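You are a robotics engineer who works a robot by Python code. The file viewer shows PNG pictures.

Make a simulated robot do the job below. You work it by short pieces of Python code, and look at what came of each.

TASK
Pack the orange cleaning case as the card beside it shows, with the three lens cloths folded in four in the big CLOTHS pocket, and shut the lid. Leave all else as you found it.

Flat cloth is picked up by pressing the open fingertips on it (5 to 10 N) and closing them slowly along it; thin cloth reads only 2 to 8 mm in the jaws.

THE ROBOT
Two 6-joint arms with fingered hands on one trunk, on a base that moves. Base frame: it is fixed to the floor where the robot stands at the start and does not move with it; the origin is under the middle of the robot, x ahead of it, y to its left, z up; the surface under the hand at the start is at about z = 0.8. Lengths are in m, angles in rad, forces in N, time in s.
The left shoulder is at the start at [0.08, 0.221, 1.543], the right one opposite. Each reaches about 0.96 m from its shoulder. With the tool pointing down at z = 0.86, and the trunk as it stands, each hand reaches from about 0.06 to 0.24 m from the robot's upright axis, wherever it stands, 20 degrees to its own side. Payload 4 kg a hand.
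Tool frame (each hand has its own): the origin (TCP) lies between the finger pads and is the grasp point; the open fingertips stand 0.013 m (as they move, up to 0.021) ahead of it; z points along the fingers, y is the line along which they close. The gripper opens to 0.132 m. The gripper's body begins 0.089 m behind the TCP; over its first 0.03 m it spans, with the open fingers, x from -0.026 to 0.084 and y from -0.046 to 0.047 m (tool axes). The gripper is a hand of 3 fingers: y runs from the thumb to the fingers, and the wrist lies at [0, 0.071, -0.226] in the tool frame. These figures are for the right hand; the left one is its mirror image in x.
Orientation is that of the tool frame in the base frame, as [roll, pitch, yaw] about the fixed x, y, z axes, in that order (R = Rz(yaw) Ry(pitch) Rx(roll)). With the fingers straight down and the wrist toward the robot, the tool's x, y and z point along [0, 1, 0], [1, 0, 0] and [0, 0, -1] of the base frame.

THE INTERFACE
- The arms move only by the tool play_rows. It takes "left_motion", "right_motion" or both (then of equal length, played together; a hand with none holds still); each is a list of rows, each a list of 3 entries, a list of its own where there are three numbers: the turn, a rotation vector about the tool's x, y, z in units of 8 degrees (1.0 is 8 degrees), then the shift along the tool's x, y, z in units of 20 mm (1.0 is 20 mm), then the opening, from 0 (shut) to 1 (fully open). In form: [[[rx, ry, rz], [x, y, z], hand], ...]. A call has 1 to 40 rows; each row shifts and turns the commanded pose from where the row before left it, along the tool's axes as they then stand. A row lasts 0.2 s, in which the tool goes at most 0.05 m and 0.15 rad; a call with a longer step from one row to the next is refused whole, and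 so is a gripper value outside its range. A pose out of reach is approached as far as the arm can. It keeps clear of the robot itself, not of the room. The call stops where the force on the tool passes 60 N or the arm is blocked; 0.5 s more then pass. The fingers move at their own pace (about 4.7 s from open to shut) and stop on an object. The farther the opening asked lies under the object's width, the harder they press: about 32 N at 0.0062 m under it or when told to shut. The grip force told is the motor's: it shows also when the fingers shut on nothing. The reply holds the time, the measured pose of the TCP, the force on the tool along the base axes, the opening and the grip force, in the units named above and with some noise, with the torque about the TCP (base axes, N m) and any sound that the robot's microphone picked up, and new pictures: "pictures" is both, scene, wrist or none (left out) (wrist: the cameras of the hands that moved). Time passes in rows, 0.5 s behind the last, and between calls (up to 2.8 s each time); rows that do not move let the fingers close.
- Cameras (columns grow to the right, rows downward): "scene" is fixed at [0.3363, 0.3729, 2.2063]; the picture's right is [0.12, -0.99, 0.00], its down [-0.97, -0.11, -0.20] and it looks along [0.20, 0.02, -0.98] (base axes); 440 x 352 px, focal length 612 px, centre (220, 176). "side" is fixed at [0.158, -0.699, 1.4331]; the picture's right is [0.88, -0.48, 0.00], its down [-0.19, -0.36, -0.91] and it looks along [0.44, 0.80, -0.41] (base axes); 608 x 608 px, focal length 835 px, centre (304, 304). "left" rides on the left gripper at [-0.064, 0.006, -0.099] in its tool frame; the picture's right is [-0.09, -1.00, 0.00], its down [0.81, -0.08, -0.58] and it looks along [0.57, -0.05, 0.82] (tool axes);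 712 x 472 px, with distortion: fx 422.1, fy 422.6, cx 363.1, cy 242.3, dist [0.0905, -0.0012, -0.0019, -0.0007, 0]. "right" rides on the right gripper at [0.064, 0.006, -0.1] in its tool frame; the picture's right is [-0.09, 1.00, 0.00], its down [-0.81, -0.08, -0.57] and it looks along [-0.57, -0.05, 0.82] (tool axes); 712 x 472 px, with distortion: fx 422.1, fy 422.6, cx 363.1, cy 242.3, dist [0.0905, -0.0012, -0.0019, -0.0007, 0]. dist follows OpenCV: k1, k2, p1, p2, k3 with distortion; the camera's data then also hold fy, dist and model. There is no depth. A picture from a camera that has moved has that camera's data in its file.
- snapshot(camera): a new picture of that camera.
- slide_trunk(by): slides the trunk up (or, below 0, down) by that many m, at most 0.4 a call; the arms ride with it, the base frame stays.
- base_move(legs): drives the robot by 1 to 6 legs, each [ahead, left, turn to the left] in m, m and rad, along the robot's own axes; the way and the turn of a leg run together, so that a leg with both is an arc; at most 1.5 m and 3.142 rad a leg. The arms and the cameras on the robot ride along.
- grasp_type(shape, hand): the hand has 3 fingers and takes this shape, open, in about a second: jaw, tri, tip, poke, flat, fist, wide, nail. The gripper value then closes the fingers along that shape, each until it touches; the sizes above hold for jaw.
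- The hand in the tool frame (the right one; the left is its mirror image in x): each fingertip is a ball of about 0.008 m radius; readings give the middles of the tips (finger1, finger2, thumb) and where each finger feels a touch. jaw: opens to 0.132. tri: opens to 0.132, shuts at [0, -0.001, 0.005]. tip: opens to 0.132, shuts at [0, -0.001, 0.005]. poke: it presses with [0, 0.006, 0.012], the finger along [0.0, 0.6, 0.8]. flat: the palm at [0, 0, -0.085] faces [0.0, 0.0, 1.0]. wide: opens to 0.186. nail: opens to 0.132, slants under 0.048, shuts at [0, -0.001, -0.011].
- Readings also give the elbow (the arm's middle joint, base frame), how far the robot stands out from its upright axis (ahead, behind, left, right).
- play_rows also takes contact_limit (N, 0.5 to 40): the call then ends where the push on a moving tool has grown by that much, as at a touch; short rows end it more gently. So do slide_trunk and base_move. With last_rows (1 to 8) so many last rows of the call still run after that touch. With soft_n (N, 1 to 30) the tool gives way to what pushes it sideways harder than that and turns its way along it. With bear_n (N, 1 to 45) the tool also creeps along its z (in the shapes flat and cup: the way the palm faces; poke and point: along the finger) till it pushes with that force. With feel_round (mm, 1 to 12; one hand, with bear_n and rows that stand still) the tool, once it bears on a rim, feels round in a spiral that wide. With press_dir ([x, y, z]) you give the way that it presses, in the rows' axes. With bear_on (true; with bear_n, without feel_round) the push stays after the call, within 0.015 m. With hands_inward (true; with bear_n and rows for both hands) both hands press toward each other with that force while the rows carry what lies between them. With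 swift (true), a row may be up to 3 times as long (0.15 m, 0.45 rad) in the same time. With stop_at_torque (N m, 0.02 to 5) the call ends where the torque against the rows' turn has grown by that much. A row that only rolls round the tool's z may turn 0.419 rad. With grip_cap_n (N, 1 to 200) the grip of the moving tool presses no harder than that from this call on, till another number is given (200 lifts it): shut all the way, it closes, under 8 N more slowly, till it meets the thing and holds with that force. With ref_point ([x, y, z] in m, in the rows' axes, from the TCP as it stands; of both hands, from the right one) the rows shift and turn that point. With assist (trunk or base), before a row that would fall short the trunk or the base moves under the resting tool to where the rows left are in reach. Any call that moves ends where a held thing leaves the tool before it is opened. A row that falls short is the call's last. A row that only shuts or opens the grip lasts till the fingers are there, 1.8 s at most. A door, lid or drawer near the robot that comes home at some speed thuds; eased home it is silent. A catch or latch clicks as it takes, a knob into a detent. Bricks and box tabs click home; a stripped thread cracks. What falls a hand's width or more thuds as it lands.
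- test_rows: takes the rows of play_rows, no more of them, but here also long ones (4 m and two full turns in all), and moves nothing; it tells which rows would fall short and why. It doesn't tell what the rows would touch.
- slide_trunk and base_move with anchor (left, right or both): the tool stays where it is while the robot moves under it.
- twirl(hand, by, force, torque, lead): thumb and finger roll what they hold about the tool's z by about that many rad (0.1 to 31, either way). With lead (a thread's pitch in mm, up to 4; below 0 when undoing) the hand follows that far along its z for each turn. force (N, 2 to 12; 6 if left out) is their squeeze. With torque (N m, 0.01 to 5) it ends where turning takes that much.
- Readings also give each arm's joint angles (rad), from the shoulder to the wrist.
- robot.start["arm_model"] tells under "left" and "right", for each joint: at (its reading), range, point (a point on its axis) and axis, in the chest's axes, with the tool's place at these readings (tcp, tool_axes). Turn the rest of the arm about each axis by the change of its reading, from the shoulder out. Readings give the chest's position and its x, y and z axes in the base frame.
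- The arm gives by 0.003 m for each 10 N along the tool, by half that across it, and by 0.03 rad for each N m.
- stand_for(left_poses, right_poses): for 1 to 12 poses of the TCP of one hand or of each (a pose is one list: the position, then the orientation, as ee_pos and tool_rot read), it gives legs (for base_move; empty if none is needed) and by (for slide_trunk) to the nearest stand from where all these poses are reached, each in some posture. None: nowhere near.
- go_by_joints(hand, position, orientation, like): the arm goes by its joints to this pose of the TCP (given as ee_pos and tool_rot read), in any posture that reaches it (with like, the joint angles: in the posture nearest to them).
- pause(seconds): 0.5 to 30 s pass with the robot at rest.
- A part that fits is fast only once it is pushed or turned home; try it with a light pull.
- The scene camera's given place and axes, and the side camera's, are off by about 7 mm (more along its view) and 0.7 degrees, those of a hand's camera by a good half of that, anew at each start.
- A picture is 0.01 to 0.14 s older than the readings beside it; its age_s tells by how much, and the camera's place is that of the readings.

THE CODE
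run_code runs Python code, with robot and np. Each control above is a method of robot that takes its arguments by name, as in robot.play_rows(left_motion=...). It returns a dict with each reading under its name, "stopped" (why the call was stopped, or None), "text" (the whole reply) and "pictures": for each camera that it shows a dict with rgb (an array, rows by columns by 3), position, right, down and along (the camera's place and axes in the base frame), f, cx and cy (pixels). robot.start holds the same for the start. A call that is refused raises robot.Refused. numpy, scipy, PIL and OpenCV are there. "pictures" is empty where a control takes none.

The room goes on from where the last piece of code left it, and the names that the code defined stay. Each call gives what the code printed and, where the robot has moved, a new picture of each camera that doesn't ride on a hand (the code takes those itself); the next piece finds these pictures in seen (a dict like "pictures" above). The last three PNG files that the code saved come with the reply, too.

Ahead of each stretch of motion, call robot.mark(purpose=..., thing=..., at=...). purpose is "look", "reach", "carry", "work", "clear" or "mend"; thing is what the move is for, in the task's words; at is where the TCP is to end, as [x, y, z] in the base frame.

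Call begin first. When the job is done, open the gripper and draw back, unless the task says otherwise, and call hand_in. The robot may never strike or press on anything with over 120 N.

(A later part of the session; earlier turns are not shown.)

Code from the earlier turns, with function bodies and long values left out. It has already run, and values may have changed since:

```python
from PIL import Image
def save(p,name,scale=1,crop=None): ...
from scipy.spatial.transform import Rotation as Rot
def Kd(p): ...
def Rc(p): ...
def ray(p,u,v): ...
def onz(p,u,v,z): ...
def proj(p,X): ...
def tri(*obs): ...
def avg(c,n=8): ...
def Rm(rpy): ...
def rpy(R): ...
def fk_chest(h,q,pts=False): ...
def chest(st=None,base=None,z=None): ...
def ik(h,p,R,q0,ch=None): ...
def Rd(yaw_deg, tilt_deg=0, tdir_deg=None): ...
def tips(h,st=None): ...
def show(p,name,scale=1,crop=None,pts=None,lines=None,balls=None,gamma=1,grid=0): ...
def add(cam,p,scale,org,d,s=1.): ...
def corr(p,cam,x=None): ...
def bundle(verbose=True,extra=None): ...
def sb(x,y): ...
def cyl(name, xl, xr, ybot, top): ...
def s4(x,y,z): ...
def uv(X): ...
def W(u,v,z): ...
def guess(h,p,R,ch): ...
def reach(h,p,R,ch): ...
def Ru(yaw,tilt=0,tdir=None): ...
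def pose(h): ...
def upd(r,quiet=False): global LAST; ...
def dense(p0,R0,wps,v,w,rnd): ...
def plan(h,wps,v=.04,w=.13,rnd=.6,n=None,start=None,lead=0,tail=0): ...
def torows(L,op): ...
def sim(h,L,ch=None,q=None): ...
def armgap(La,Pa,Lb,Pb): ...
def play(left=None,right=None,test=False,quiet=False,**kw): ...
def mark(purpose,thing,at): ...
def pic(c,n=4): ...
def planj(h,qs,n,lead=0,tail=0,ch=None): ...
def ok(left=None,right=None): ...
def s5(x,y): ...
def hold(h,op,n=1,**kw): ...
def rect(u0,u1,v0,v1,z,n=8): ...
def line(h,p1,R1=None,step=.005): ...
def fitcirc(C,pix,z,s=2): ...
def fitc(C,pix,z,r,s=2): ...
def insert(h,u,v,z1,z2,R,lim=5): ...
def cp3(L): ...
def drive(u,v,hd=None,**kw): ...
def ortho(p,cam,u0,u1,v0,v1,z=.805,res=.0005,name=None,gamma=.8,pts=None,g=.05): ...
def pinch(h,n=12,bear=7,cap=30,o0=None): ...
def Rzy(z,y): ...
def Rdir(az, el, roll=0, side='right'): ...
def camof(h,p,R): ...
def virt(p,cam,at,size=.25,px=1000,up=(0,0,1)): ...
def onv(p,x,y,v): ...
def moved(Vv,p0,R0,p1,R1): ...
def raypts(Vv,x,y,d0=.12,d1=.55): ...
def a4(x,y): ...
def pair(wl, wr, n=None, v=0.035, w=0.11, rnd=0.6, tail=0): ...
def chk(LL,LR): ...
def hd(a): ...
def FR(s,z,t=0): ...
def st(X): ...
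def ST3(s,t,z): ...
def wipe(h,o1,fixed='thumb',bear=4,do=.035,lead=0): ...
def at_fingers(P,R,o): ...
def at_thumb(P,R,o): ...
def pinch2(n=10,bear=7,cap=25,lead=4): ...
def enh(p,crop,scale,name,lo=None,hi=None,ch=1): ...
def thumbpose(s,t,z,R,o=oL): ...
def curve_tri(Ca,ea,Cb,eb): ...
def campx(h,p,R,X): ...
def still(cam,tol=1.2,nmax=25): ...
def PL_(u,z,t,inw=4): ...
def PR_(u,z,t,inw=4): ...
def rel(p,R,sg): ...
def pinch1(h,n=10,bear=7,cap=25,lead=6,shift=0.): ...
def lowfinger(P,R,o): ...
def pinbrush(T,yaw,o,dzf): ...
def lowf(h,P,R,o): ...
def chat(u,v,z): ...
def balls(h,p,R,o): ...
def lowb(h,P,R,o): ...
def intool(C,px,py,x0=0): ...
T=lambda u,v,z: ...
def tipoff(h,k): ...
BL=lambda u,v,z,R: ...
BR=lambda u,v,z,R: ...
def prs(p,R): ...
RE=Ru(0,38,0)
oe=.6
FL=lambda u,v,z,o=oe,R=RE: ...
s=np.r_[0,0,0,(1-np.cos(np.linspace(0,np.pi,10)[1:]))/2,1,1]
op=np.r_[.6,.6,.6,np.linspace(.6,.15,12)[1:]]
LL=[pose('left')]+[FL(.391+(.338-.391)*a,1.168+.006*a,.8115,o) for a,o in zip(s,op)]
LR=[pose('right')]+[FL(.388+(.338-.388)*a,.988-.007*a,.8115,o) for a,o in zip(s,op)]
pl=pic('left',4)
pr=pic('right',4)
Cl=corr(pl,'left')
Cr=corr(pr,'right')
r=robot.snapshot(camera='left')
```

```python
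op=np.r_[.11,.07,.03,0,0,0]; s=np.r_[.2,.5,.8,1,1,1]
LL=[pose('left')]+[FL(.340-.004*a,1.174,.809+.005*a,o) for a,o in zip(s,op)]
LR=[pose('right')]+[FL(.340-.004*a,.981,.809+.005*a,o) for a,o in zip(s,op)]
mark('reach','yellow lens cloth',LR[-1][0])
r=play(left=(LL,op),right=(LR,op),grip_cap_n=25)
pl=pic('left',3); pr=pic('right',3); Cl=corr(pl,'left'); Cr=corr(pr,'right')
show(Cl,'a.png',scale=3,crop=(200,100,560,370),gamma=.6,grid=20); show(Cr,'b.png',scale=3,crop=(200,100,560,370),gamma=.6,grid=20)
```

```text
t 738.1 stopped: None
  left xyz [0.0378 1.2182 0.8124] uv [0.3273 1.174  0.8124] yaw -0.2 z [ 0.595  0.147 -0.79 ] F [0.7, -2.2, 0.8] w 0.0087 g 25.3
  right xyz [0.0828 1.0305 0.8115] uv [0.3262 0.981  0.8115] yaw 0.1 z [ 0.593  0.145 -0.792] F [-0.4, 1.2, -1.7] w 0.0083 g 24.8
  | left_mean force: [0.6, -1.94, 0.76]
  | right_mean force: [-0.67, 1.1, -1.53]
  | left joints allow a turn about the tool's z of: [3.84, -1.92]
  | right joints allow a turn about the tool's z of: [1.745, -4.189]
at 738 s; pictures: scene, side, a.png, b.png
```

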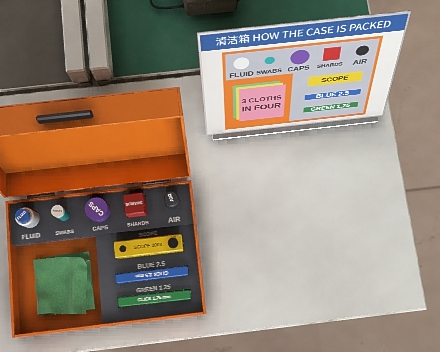

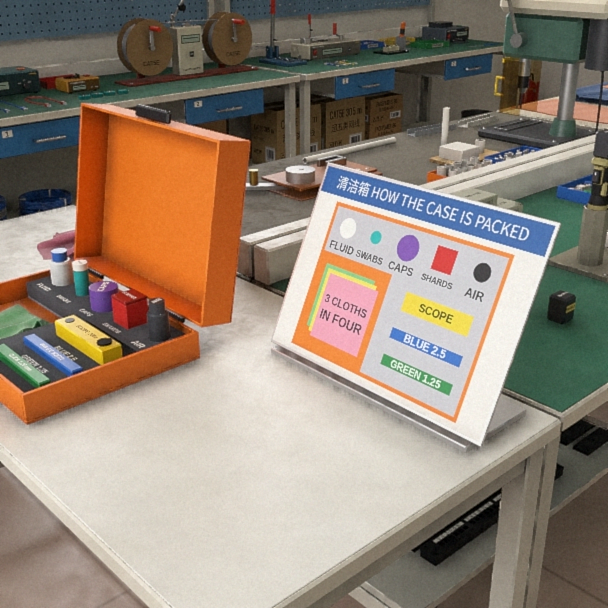

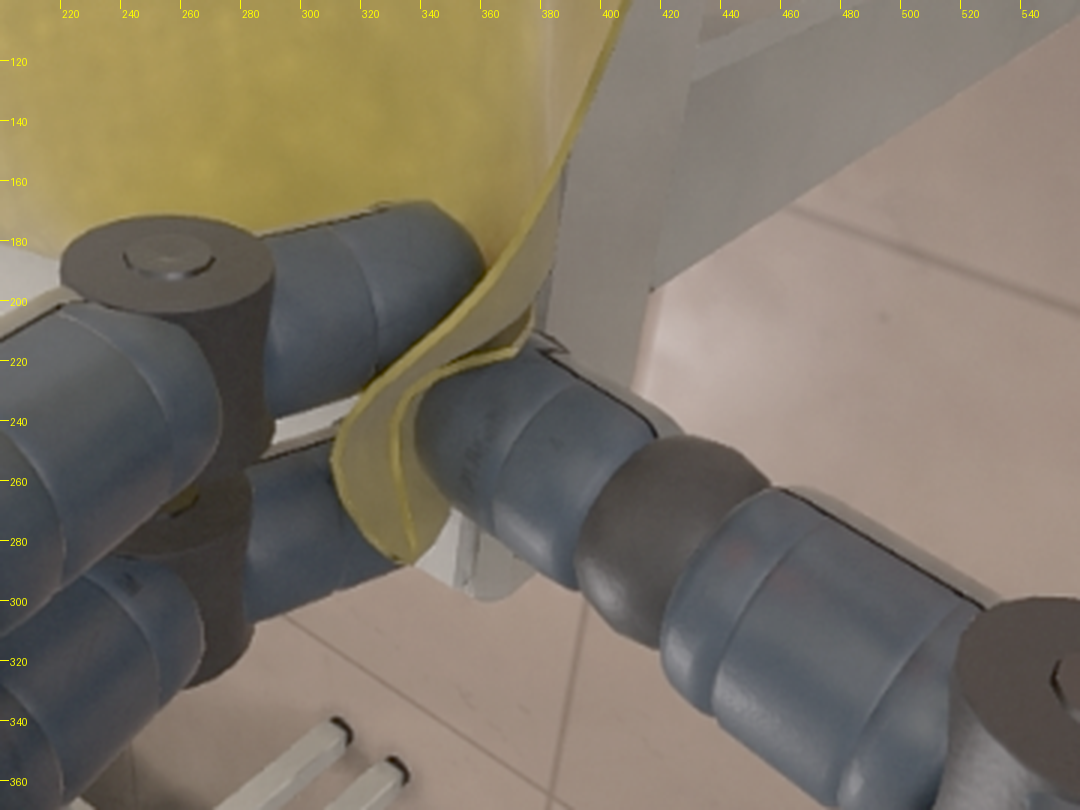

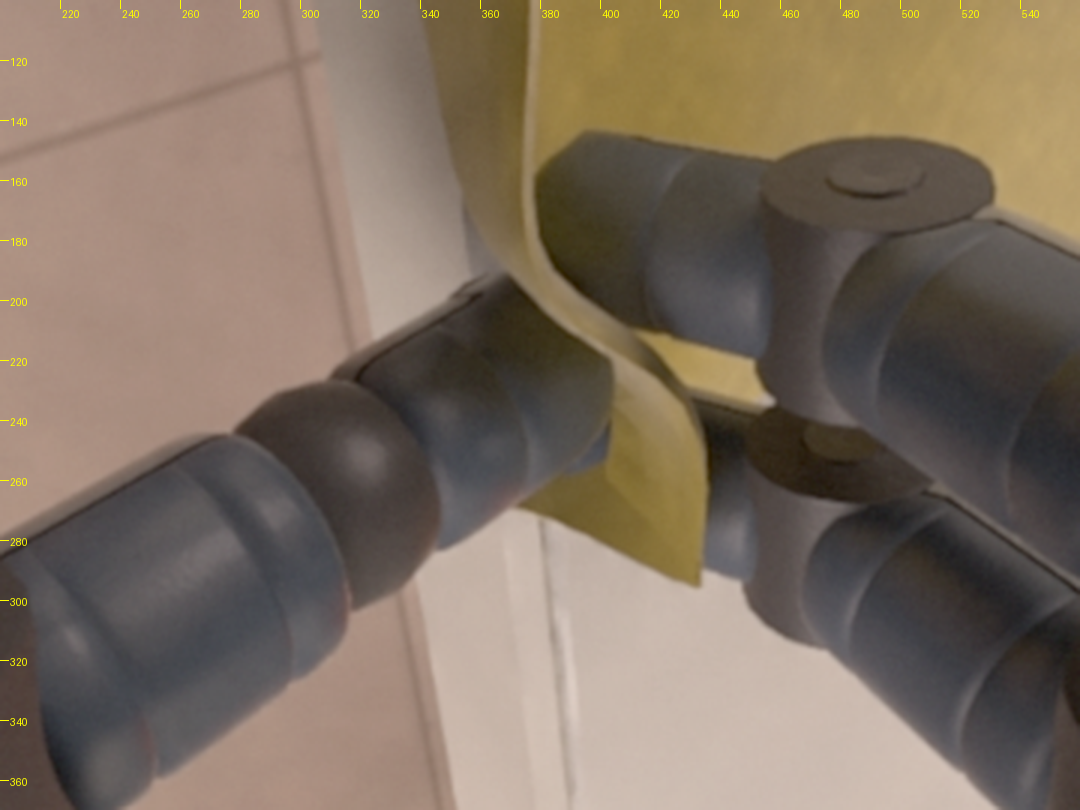

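```python
def two(u,z,t,vl,vr,sp=None):
    a=(W(u,vl,z),Ru(0,t,0)); b=(W(u,vr,z),Ru(0,t,0))
    return (a+(sp,) if sp else a),b
w=[two(.345,.838,37,1.173,.981,.015),two(.385,.875,32,1.171,.979,.02),two(.435,.903,25,1.168,.976,.02),two(.478,.887,20,1.166,.974,.02),two(.508,.858,15,1.164,.972,.015)]
LL,LR=pair([x[0] for x in w],[x[1] for x in w],w=.08,rnd=.5); chk(LL,LR)
if ok(left=LL,right=LR):
    mark('work','yellow lens cloth',LR[-1][0])
    r=play(left=LL,right=LR)
    still('left'); still('right')
    pl=pic('left',4); pr=pic('right',4); Cl=corr(pl,'left'); Cr=corr(pr,'right')
    show(Cl,'a.png',scale=1.6,gamma=.7,grid=50); show(Cr,'b.png',scale=1.6,gamma=.7,grid=50)
    a=ortho(pl,'left',.36,.68,.90,1.25,z=.802,res=.0005,gamma=.7,g=.05); b=ortho(pr,'right',.36,.68,.90,1.25,z=.802,res=.0005,gamma=.7,g=.05)
    im=Image.new('RGB',(a.width*2,a.height)); im.paste(a,(0,0)); im.paste(b,(a.width,0)); im.save('c.png')
```

```text
left rows 15 maxerr 0.0000 minmargin 0.14 at 11 min elbow 1.12 q [-0.25  0.27  0.    1.12  0.11 -1.82  0.25]
right rows 15 maxerr 0.0000 minmargin 0.15 at 11 min elbow 1.10 q [-0.29  0.28  0.    1.1   0.13 -1.8   0.3 ]
armgap 0.192 tcp dist 0.192..0.193
t 741.7 stopped: None
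  left xyz [0.2155 1.2525 0.8566] uv [0.508  1.1649 0.8566] yaw 0.2 z [ 0.254  0.066 -0.965] F [1.0, -1.3, -1.2] w 0.0068 g 24.9
  right xyz [0.2613 1.0657 0.8586] uv [0.508  0.9726 0.8586] yaw 0.2 z [ 0.258  0.062 -0.964] F [-0.9, 0.7, -0.5] w 0.0068 g 24.8
  | left joints allow a turn about the tool's z of: [3.316, -2.618]
  | right joints allow a turn about the tool's z of: [2.618, -3.316]
left still after 3 3.8
right still after 0 4.3
at 742 s; pictures: scene, side, a.png, b.png, c.png
```

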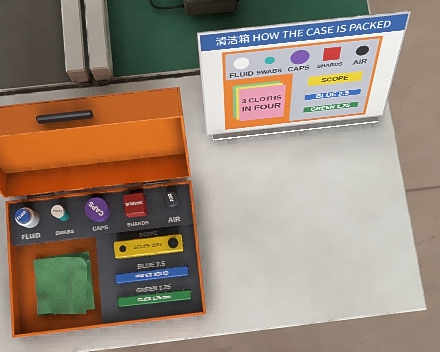

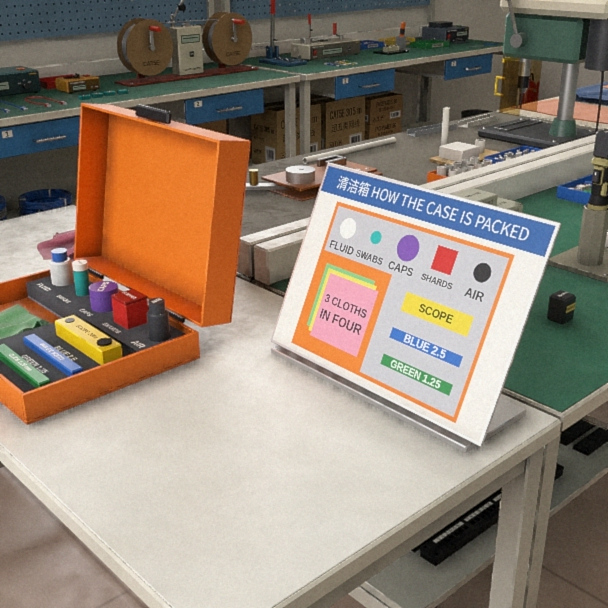

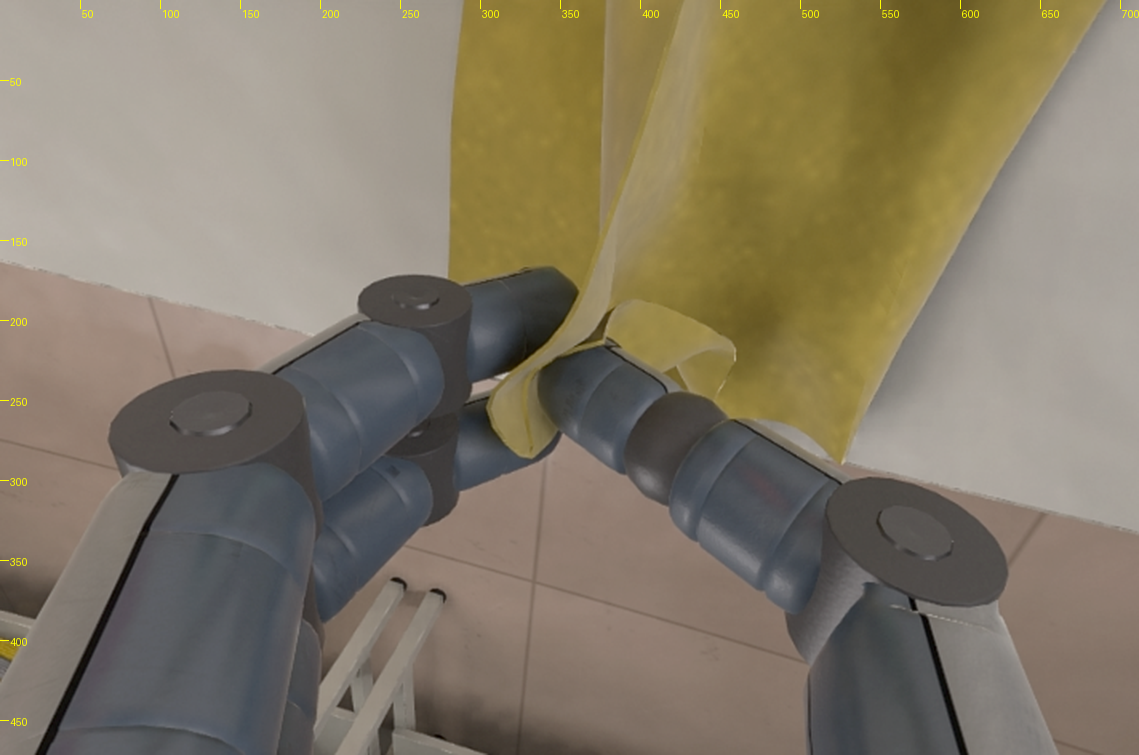

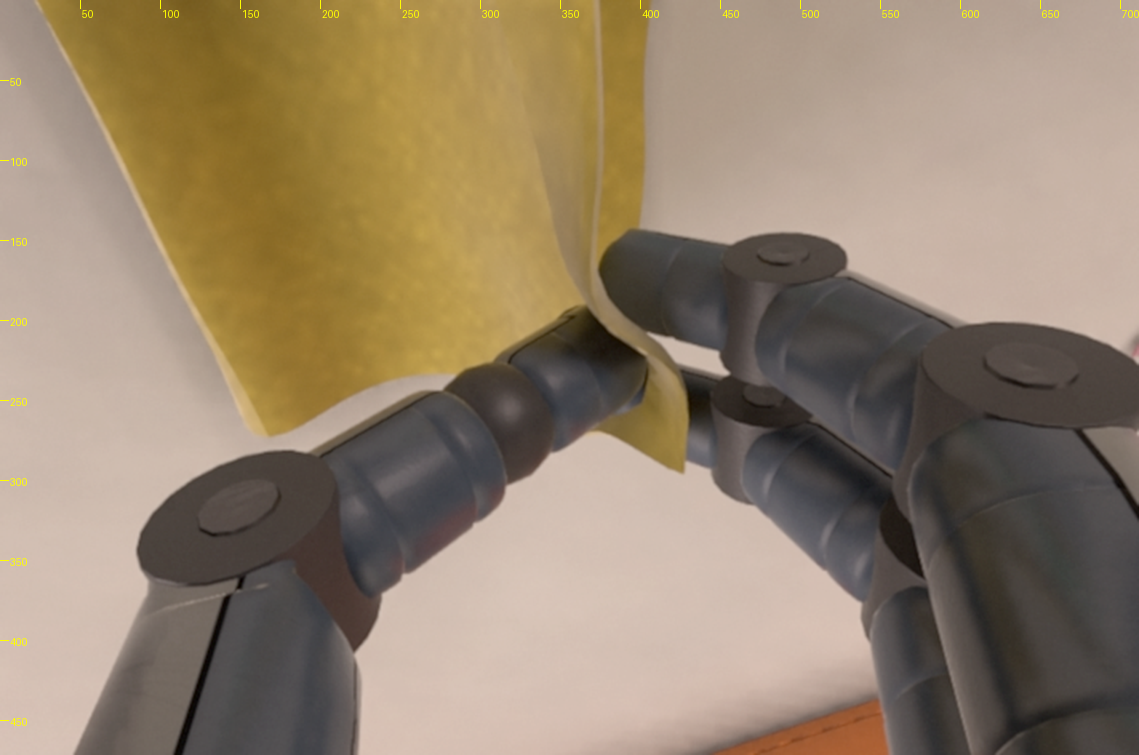

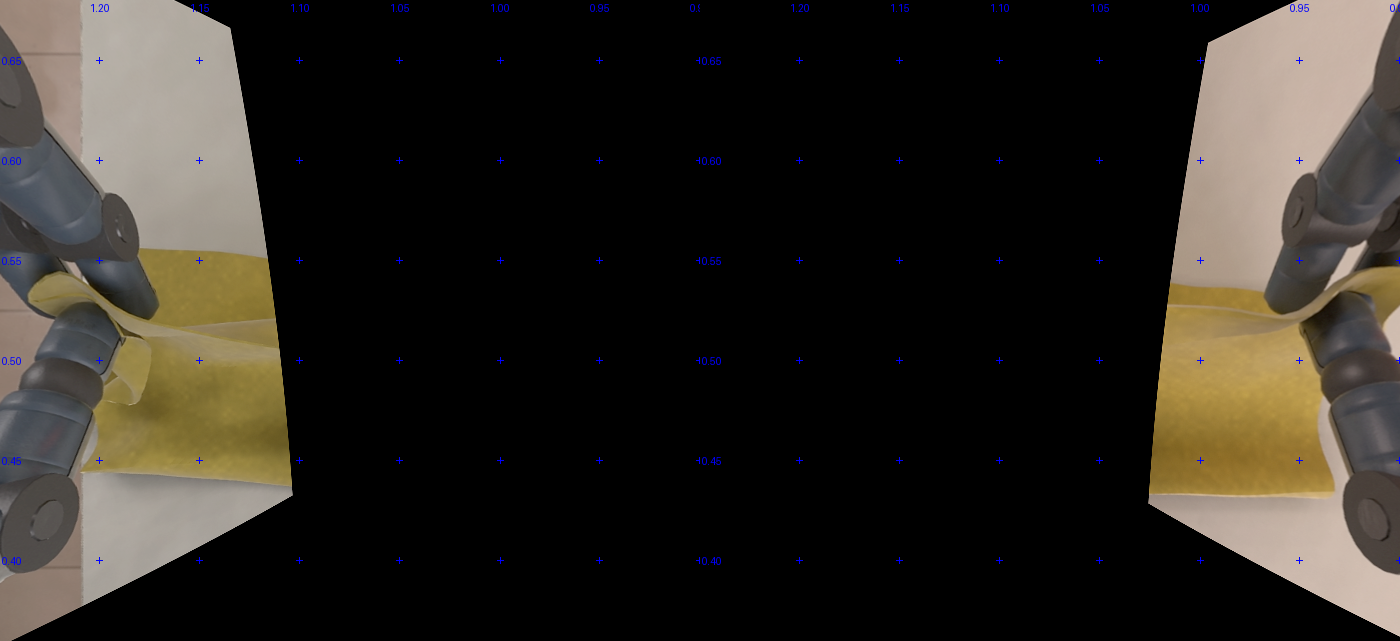

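```python
show(Cl,'a.png',scale=4.5,crop=(290,130,560,330),gamma=.6,grid=20)
print([uv(t) for t in tips('left')],[uv(t) for t in tips('right')])
print([uv(onz(Cl,*a,.802)).round(3) for a in [(288,2),(281,90),(280,170)]],[uv(onz(Cr,*a,.802)).round(3) for a in [(405,2),(403,90),(400,140)]])
print([uv(onz(Cl,*a,.809)).round(3) for a in [(690,2),(600,150),(526,290)]],[uv(onz(Cr,*a,.809)).round(3) for a in [(22,2),(90,140),(158,270)]])
```

```text
[array([0.5167, 1.1525, 0.8549]), array([0.5175, 1.1767, 0.8565]), array([0.5049, 1.1649, 0.8567])] [array([0.5167, 0.9837, 0.8581]), array([0.5161, 0.9605, 0.8577]), array([0.5061, 0.973 , 0.8602])]
[array([0.552, 1.117, 0.802]), array([0.555, 1.145, 0.802]), array([0.556, 1.178, 0.802])] [array([0.538, 1.015, 0.802]), array([0.536, 0.988, 0.802]), array([0.534, 0.969, 0.802])]
[array([0.439, 1.104, 0.809]), array([0.443, 1.144, 0.809]), array([0.446, 1.205, 0.809])] [array([0.435, 1.026, 0.809]), array([0.434, 0.991, 0.809]), array([0.434, 0.94 , 0.809])]
at 742 s; pictures: a.png
```

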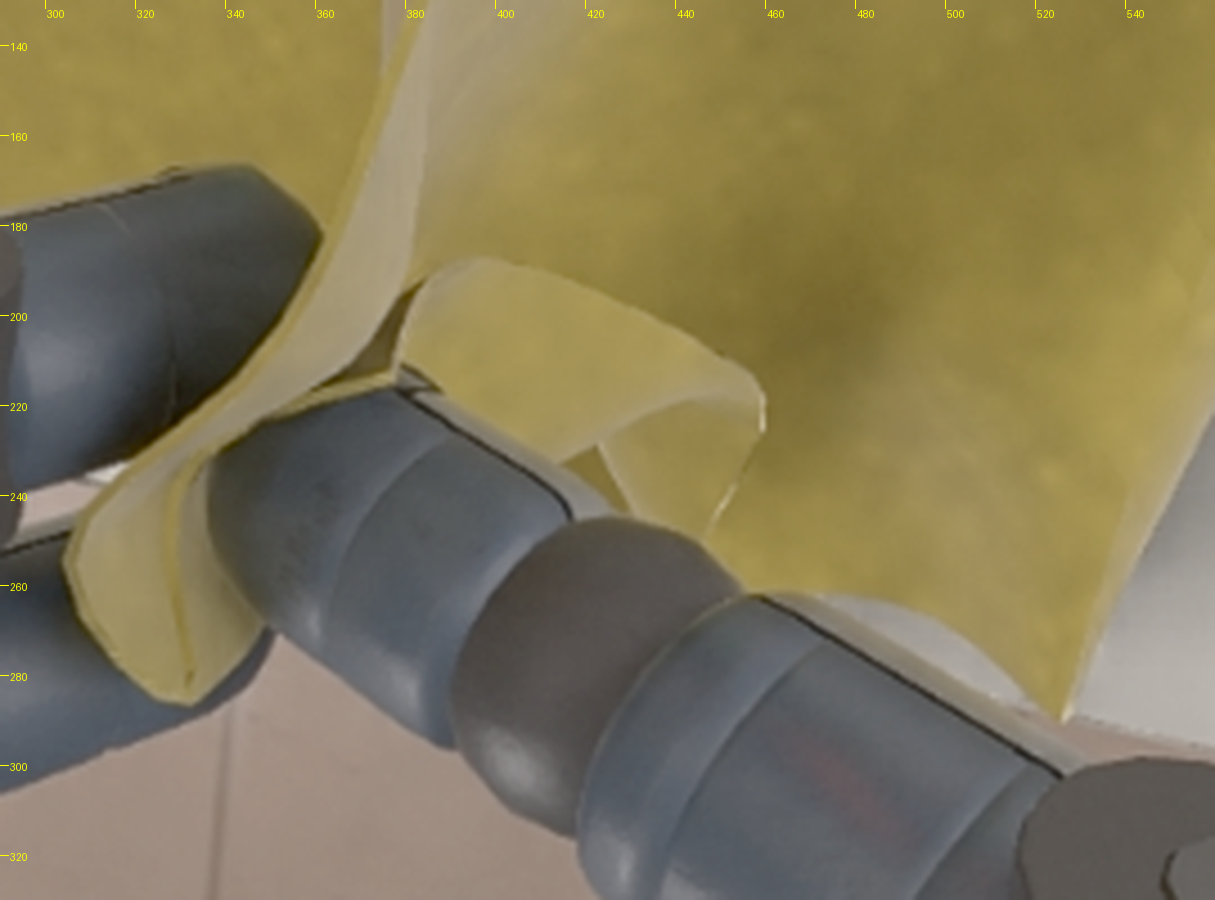

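```python
R8=Ru(0,8,0)
LL,LR=pair([(W(.532,1.163,.8215),R8,.012)],[(W(.513,.971,.8215),R8)],w=.06,rnd=.4); chk(LL,LR)
assert ok(left=LL,right=LR)
mark('work','yellow lens cloth',LR[-1][0])
r=play(left=LL,right=LR)
pl0=pic('left',3); pr0=pic('right',3)
print([uv(t) for t in tips('left')],[uv(t) for t in tips('right')])
show(corr(pl0,'left'),'a.png',scale=1.6,gamma=.7,grid=50); show(corr(pr0,'right'),'b.png',scale=1.6,gamma=.7,grid=50)
a=ortho(pl0,'left',.36,.68,.90,1.25,z=.802,res=.0005,gamma=.7,g=.05); b=ortho(pr0,'right',.36,.68,.90,1.25,z=.802,res=.0005,gamma=.7,g=.05)
im=Image.new('RGB',(a.width*2,a.height)); im.paste(a,(0,0)); im.paste(b,(a.width,0)); im.save('c.png')
```

```text
left rows 6 maxerr 0.0000 minmargin 0.19 at 0 min elbow 0.56 q [-0.23  0.54  0.    0.56  0.12 -1.65  0.2 ]
right rows 6 maxerr 0.0000 minmargin 0.20 at 0 min elbow 0.70 q [-0.27  0.46  0.    0.7   0.14 -1.7   0.25]
armgap 0.191 tcp dist 0.192..0.193
t 743.6 stopped: None
  left xyz [0.2394 1.2563 0.821 ] uv [0.5322 1.1629 0.821 ] yaw 0.1 z [ 0.128  0.032 -0.991] F [0.8, -2.4, -1.0] w 0.0068 g 25.0
  right xyz [0.2674 1.0655 0.8216] uv [0.5138 0.971  0.8216] yaw -0.0 z [ 0.134  0.036 -0.99 ] F [-0.3, 2.3, -0.2] w 0.0068 g 24.7
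  | left joints allow a turn about the tool's z of: [3.316, -2.793]
  | right joints allow a turn about the tool's z of: [2.618, -3.316]
[array([0.5405, 1.1504, 0.8182]), array([0.5415, 1.1746, 0.8196]), array([0.5299, 1.1627, 0.8214])] [array([0.5224, 0.9821, 0.82  ]), array([0.5218, 0.9589, 0.8197]), array([0.5122, 0.9714, 0.8234])]
at 744 s; pictures: scene, side, a.png, b.png, c.png
```

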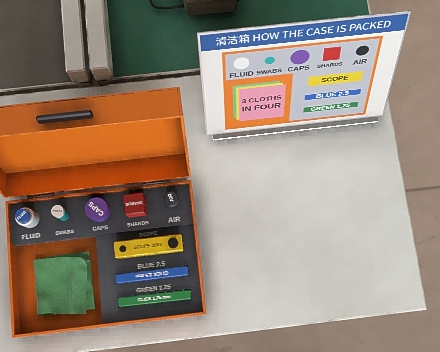

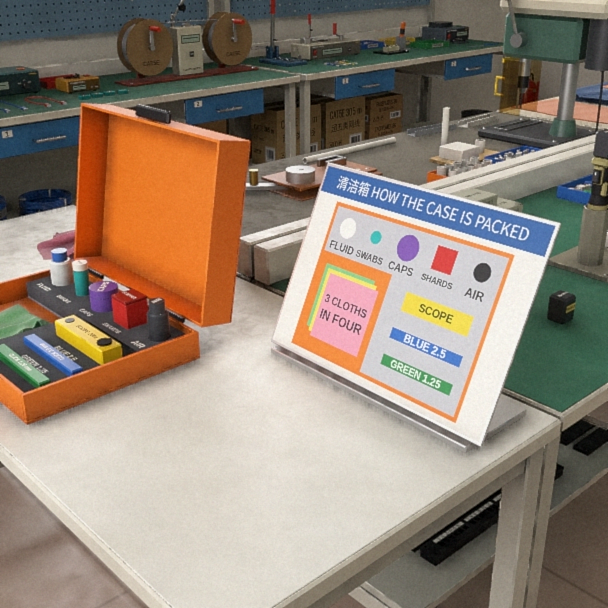

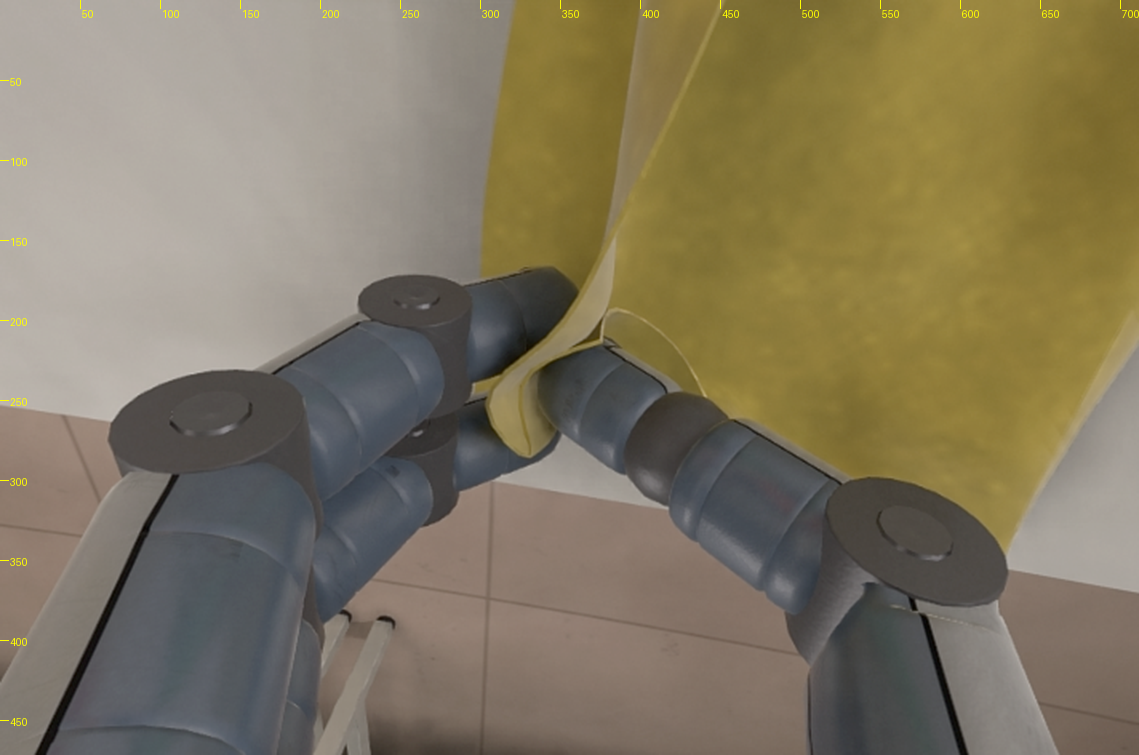

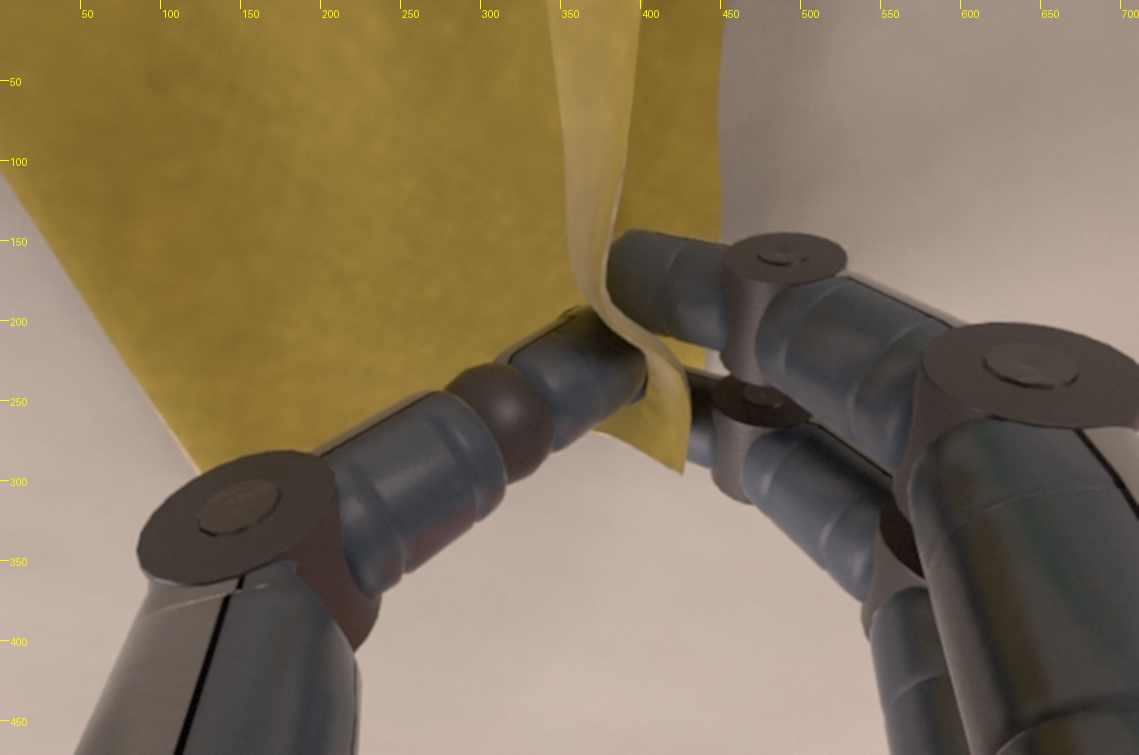

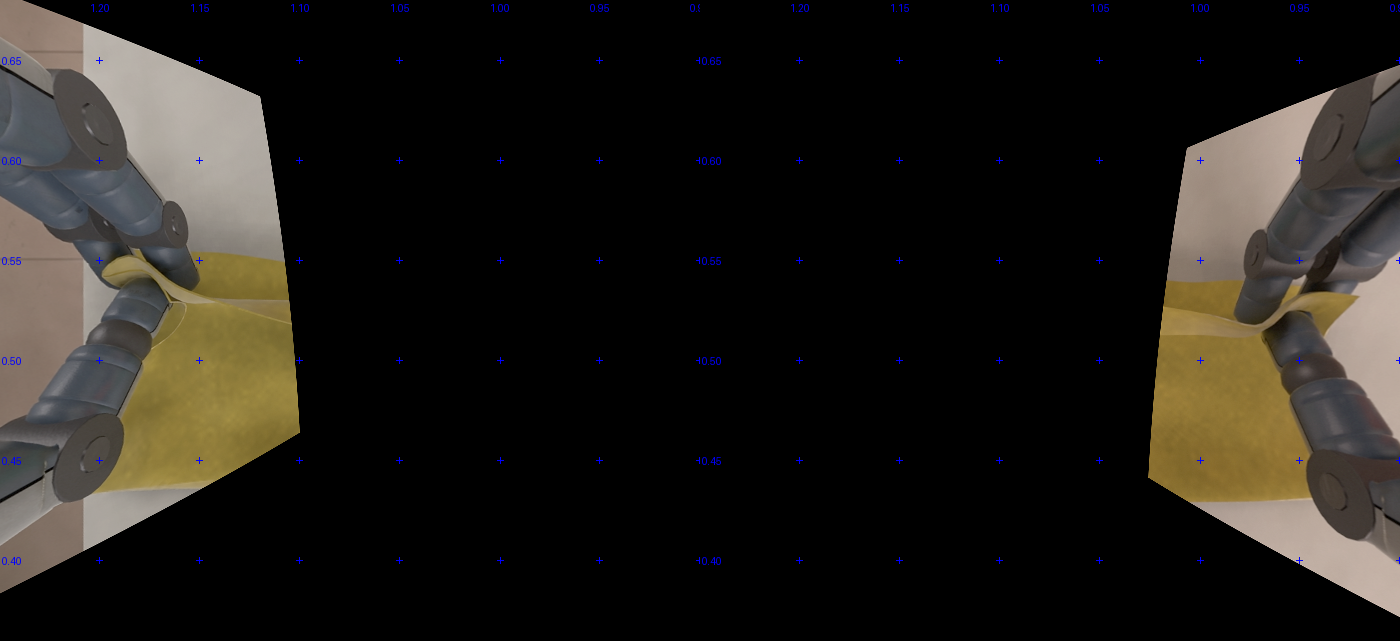

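```python
def thumbpath(h,keys):
    # keys: (row,u,v,z,lean,opening)
    K=np.array(keys,float); rows=np.arange(1,int(K[-1,0])+1)
    X=np.stack([np.interp(rows,K[:,0],K[:,k]) for k in range(1,6)],1)
    L=[pose(h)]+[(at_thumb(W(u,v,z),Ru(0,t,0),o),Ru(0,t,0)) for u,v,z,t,o in X]
    return L,X[:,4]
kl=[(0,.5235,1.163,.8163,8,0),(2,.525,1.163,.8163,8,.07),(7,.531,1.164,.8163,12,.26),(10,.541,1.177,.8185,15,.30),(12,.543,1.190,.828,18,.30),(15,.520,1.20,.865,25,.30)]
kr=[(0,.505,.971,.8169,8,0),(2,.5065,.971,.8169,8,.07),(7,.513,.971,.8169,12,.26),(10,.523,.970,.8195,15,.30),(12,.525,.967,.830,18,.30),(15,.505,.955,.868,25,.30)]
A=thumbpath('left',kl); B=thumbpath('right',kr); chk(A[0],B[0]); print(uv(A[0][1][0]),uv(B[0][1][0]))
if ok(left=A,right=B):
    mark('clear','yellow lens cloth',B[0][-1][0])
    r=play(left=A,right=B)
    still('left'); still('right')
    pl=pic('left',4); pr=pic('right',4); Cl=corr(pl,'left'); Cr=corr(pr,'right')
    show(Cl,'a.png',scale=1.6,gamma=.7,grid=50); show(Cr,'b.png',scale=1.6,gamma=.7,grid=50)
    a=ortho(pl,'left',.36,.68,.90,1.25,z=.804,res=.0005,gamma=.7,g=.05); b=ortho(pr,'right',.36,.68,.90,1.25,z=.804,res=.0005,gamma=.7,g=.05)
    im=Image.new('RGB',(a.width*2,a.height)); im.paste(a,(0,0)); im.paste(b,(a.width,0)); im.save('c.png')
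```

```text
left rows 15 maxerr 0.0000 minmargin 0.27 at 15 min elbow 0.50 q [-0.18  0.2   0.    1.27  0.05 -1.74  0.17]
right rows 15 maxerr 0.0000 minmargin 0.26 at 15 min elbow 0.66 q [-0.27  0.18  0.    1.31  0.07 -1.75  0.28]
armgap 0.193 tcp dist 0.193..0.245
[0.5349 1.163  0.8218] [0.5164 0.971  0.8224]
t 750.7 stopped: None
  left xyz [0.2431 1.2955 0.8808] uv [0.5451 1.2001 0.8808] yaw -0.3 z [ 0.408  0.098 -0.908] F [0.3, 0.1, -1.2] w 0.0379 g 0.1
  right xyz [0.2861 1.0531 0.883 ] uv [0.529  0.9545 0.883 ] yaw 0.1 z [ 0.401  0.099 -0.911] F [0.1, -0.3, -1.2] w 0.0391 g 0.0
  | left joints allow a turn about the tool's z of: [3.142, -2.618]
  | right joints allow a turn about the tool's z of: [2.443, -3.316]
left still after 0 3.3
right still after 2 3.9
at 751 s; pictures: scene, side, a.png, b.png, c.png
```

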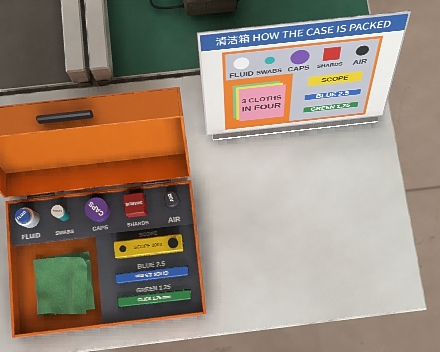

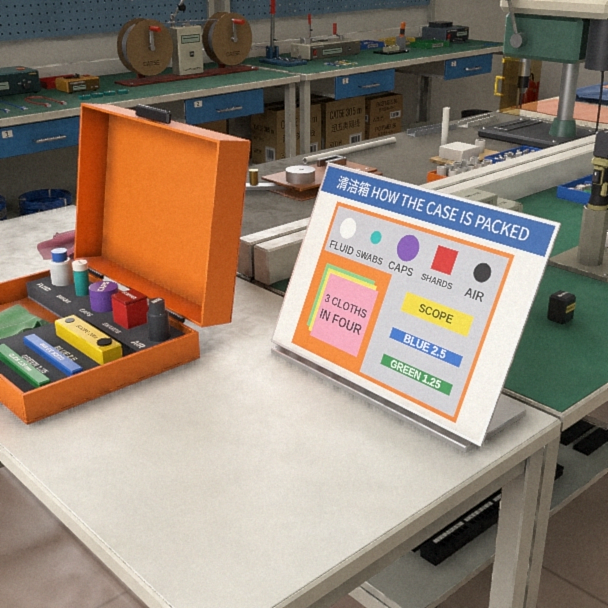

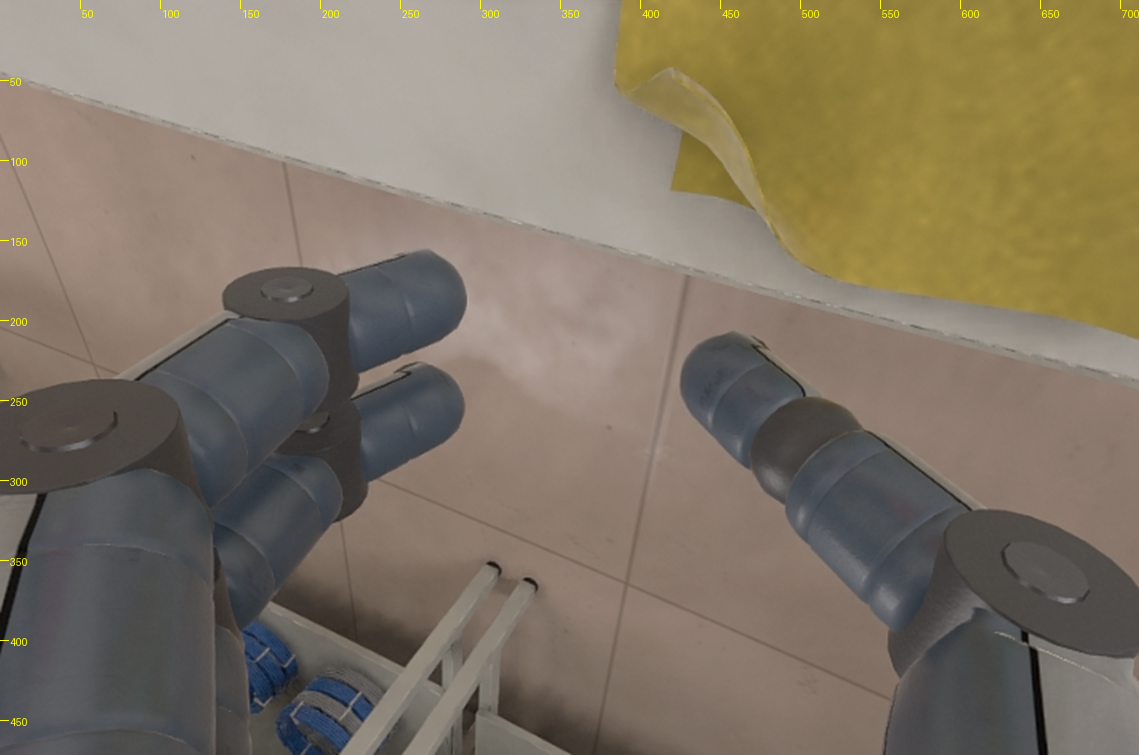

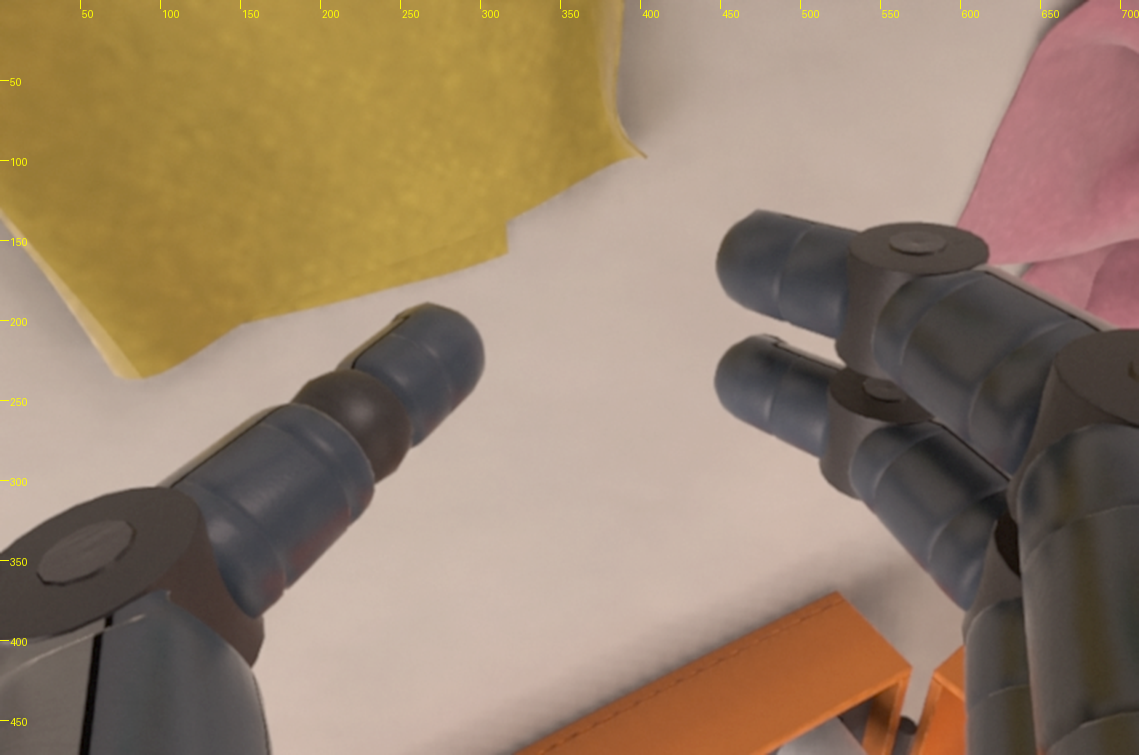

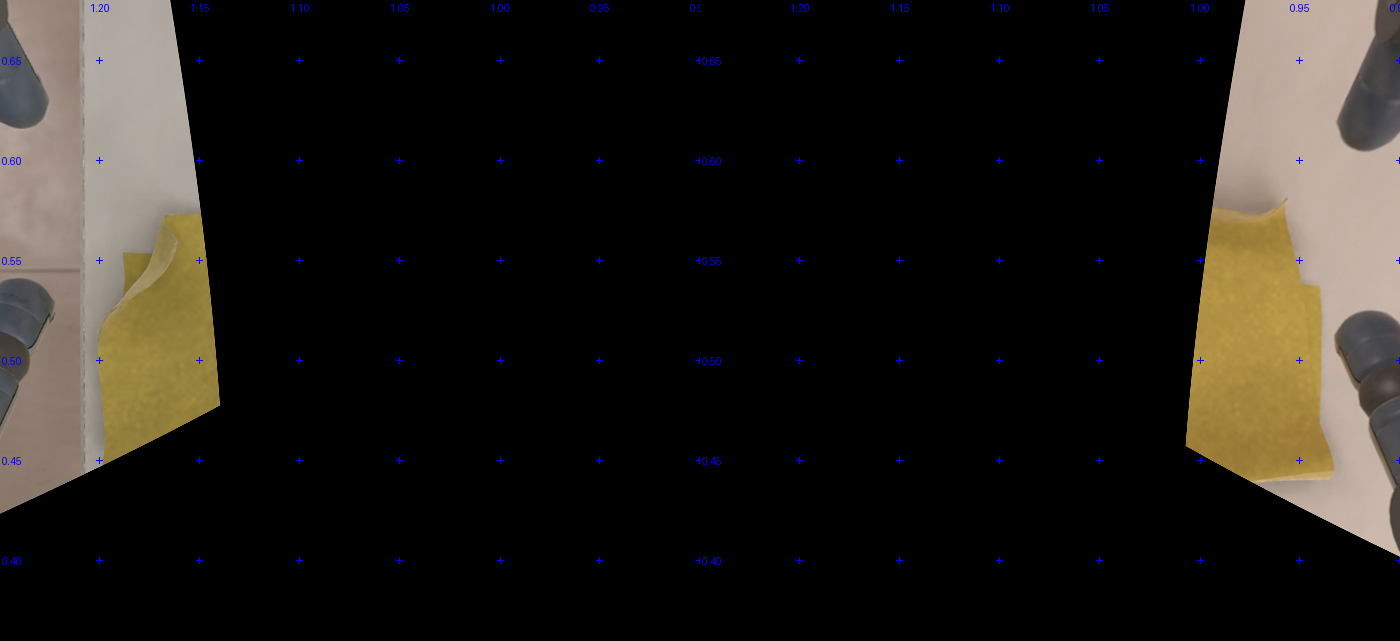

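```python
def Rin(h,t,inw): return Ru(0,t,0)@Rot.from_euler('y',np.radians(inw)*(-1 if h=='left' else 1)).as_matrix()
def tp(h,u,v,z,t,inw,o): R=Rin(h,t,inw); return at_thumb(W(u,v,z),R,o),R
o=.15
LL,LR=pair([tp('left',.555,1.155,.858,22,8,o)+(.02,),tp('left',.563,1.138,.835,22,9,o)+(.015,)],[tp('right',.54,.962,.858,22,6,o),tp('right',.553,.970,.835,22,7,o)],w=.08,rnd=.5); chk(LL,LR)
n=len(LL)-1; op=np.interp(np.arange(n),[0,4],[.27,o])
print('cams',uv(LL[-1][0]+LL[-1][1]@[-.064,.006,-.099]),uv(LR[-1][0]+LR[-1][1]@[.064,.006,-.099]))
if ok(left=(LL,op),right=(LR,op)):
    mark('reach','yellow lens cloth',LR[-1][0])
    r=play(left=(LL,op),right=(LR,op))
    pl1,pr1=pl,pr
    pl=pic('left',4); pr=pic('right',4); Cl=corr(pl,'left'); Cr=corr(pr,'right')
    show(Cl,'a.png',scale=1.6,gamma=.7,grid=50); show(Cr,'b.png',scale=1.6,gamma=.7,grid=50)
    a=ortho(pl,'left',.36,.68,.90,1.25,z=.804,res=.0005,gamma=.7,g=.05); b=ortho(pr,'right',.36,.68,.90,1.25,z=.804,res=.0005,gamma=.7,g=.05)
    im=Image.new('RGB',(a.width*2,a.height)); im.paste(a,(0,0)); im.paste(b,(a.width,0)); im.save('c.png')
```

```text
left rows 7 maxerr 0.0000 minmargin 0.27 at 0 min elbow 0.85 q [-0.21  0.42  0.    0.85  0.18 -1.56  0.1 ]
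right rows 7 maxerr 0.0000 minmargin 0.25 at 0 min elbow 0.92 q [-0.22  0.37  0.    0.92  0.16 -1.59  0.13]
armgap 0.169 tcp dist 0.169..0.246
cams [0.5442 1.0909 0.9479] [0.5349 1.021  0.9463]
t 752.6 stopped: None
  left xyz [0.2899 1.2434 0.8466] uv [0.5781 1.1384 0.8466] yaw 0.0 z [ 0.397 -0.062 -0.916] F [0.1, 0.6, -1.4] w 0.0191 g 0.0
  right xyz [0.3213 1.0771 0.8461] uv [0.5689 0.9694 0.8461] yaw -0.2 z [ 0.341  0.202 -0.918] F [0.0, -0.5, -0.4] w 0.0197 g 0.0
  | left joints allow a turn about the tool's z of: [3.142, -2.793]
  | right joints allow a turn about the tool's z of: [2.618, -3.142]
at 753 s; pictures: scene, side, a.png, b.png, c.png
```

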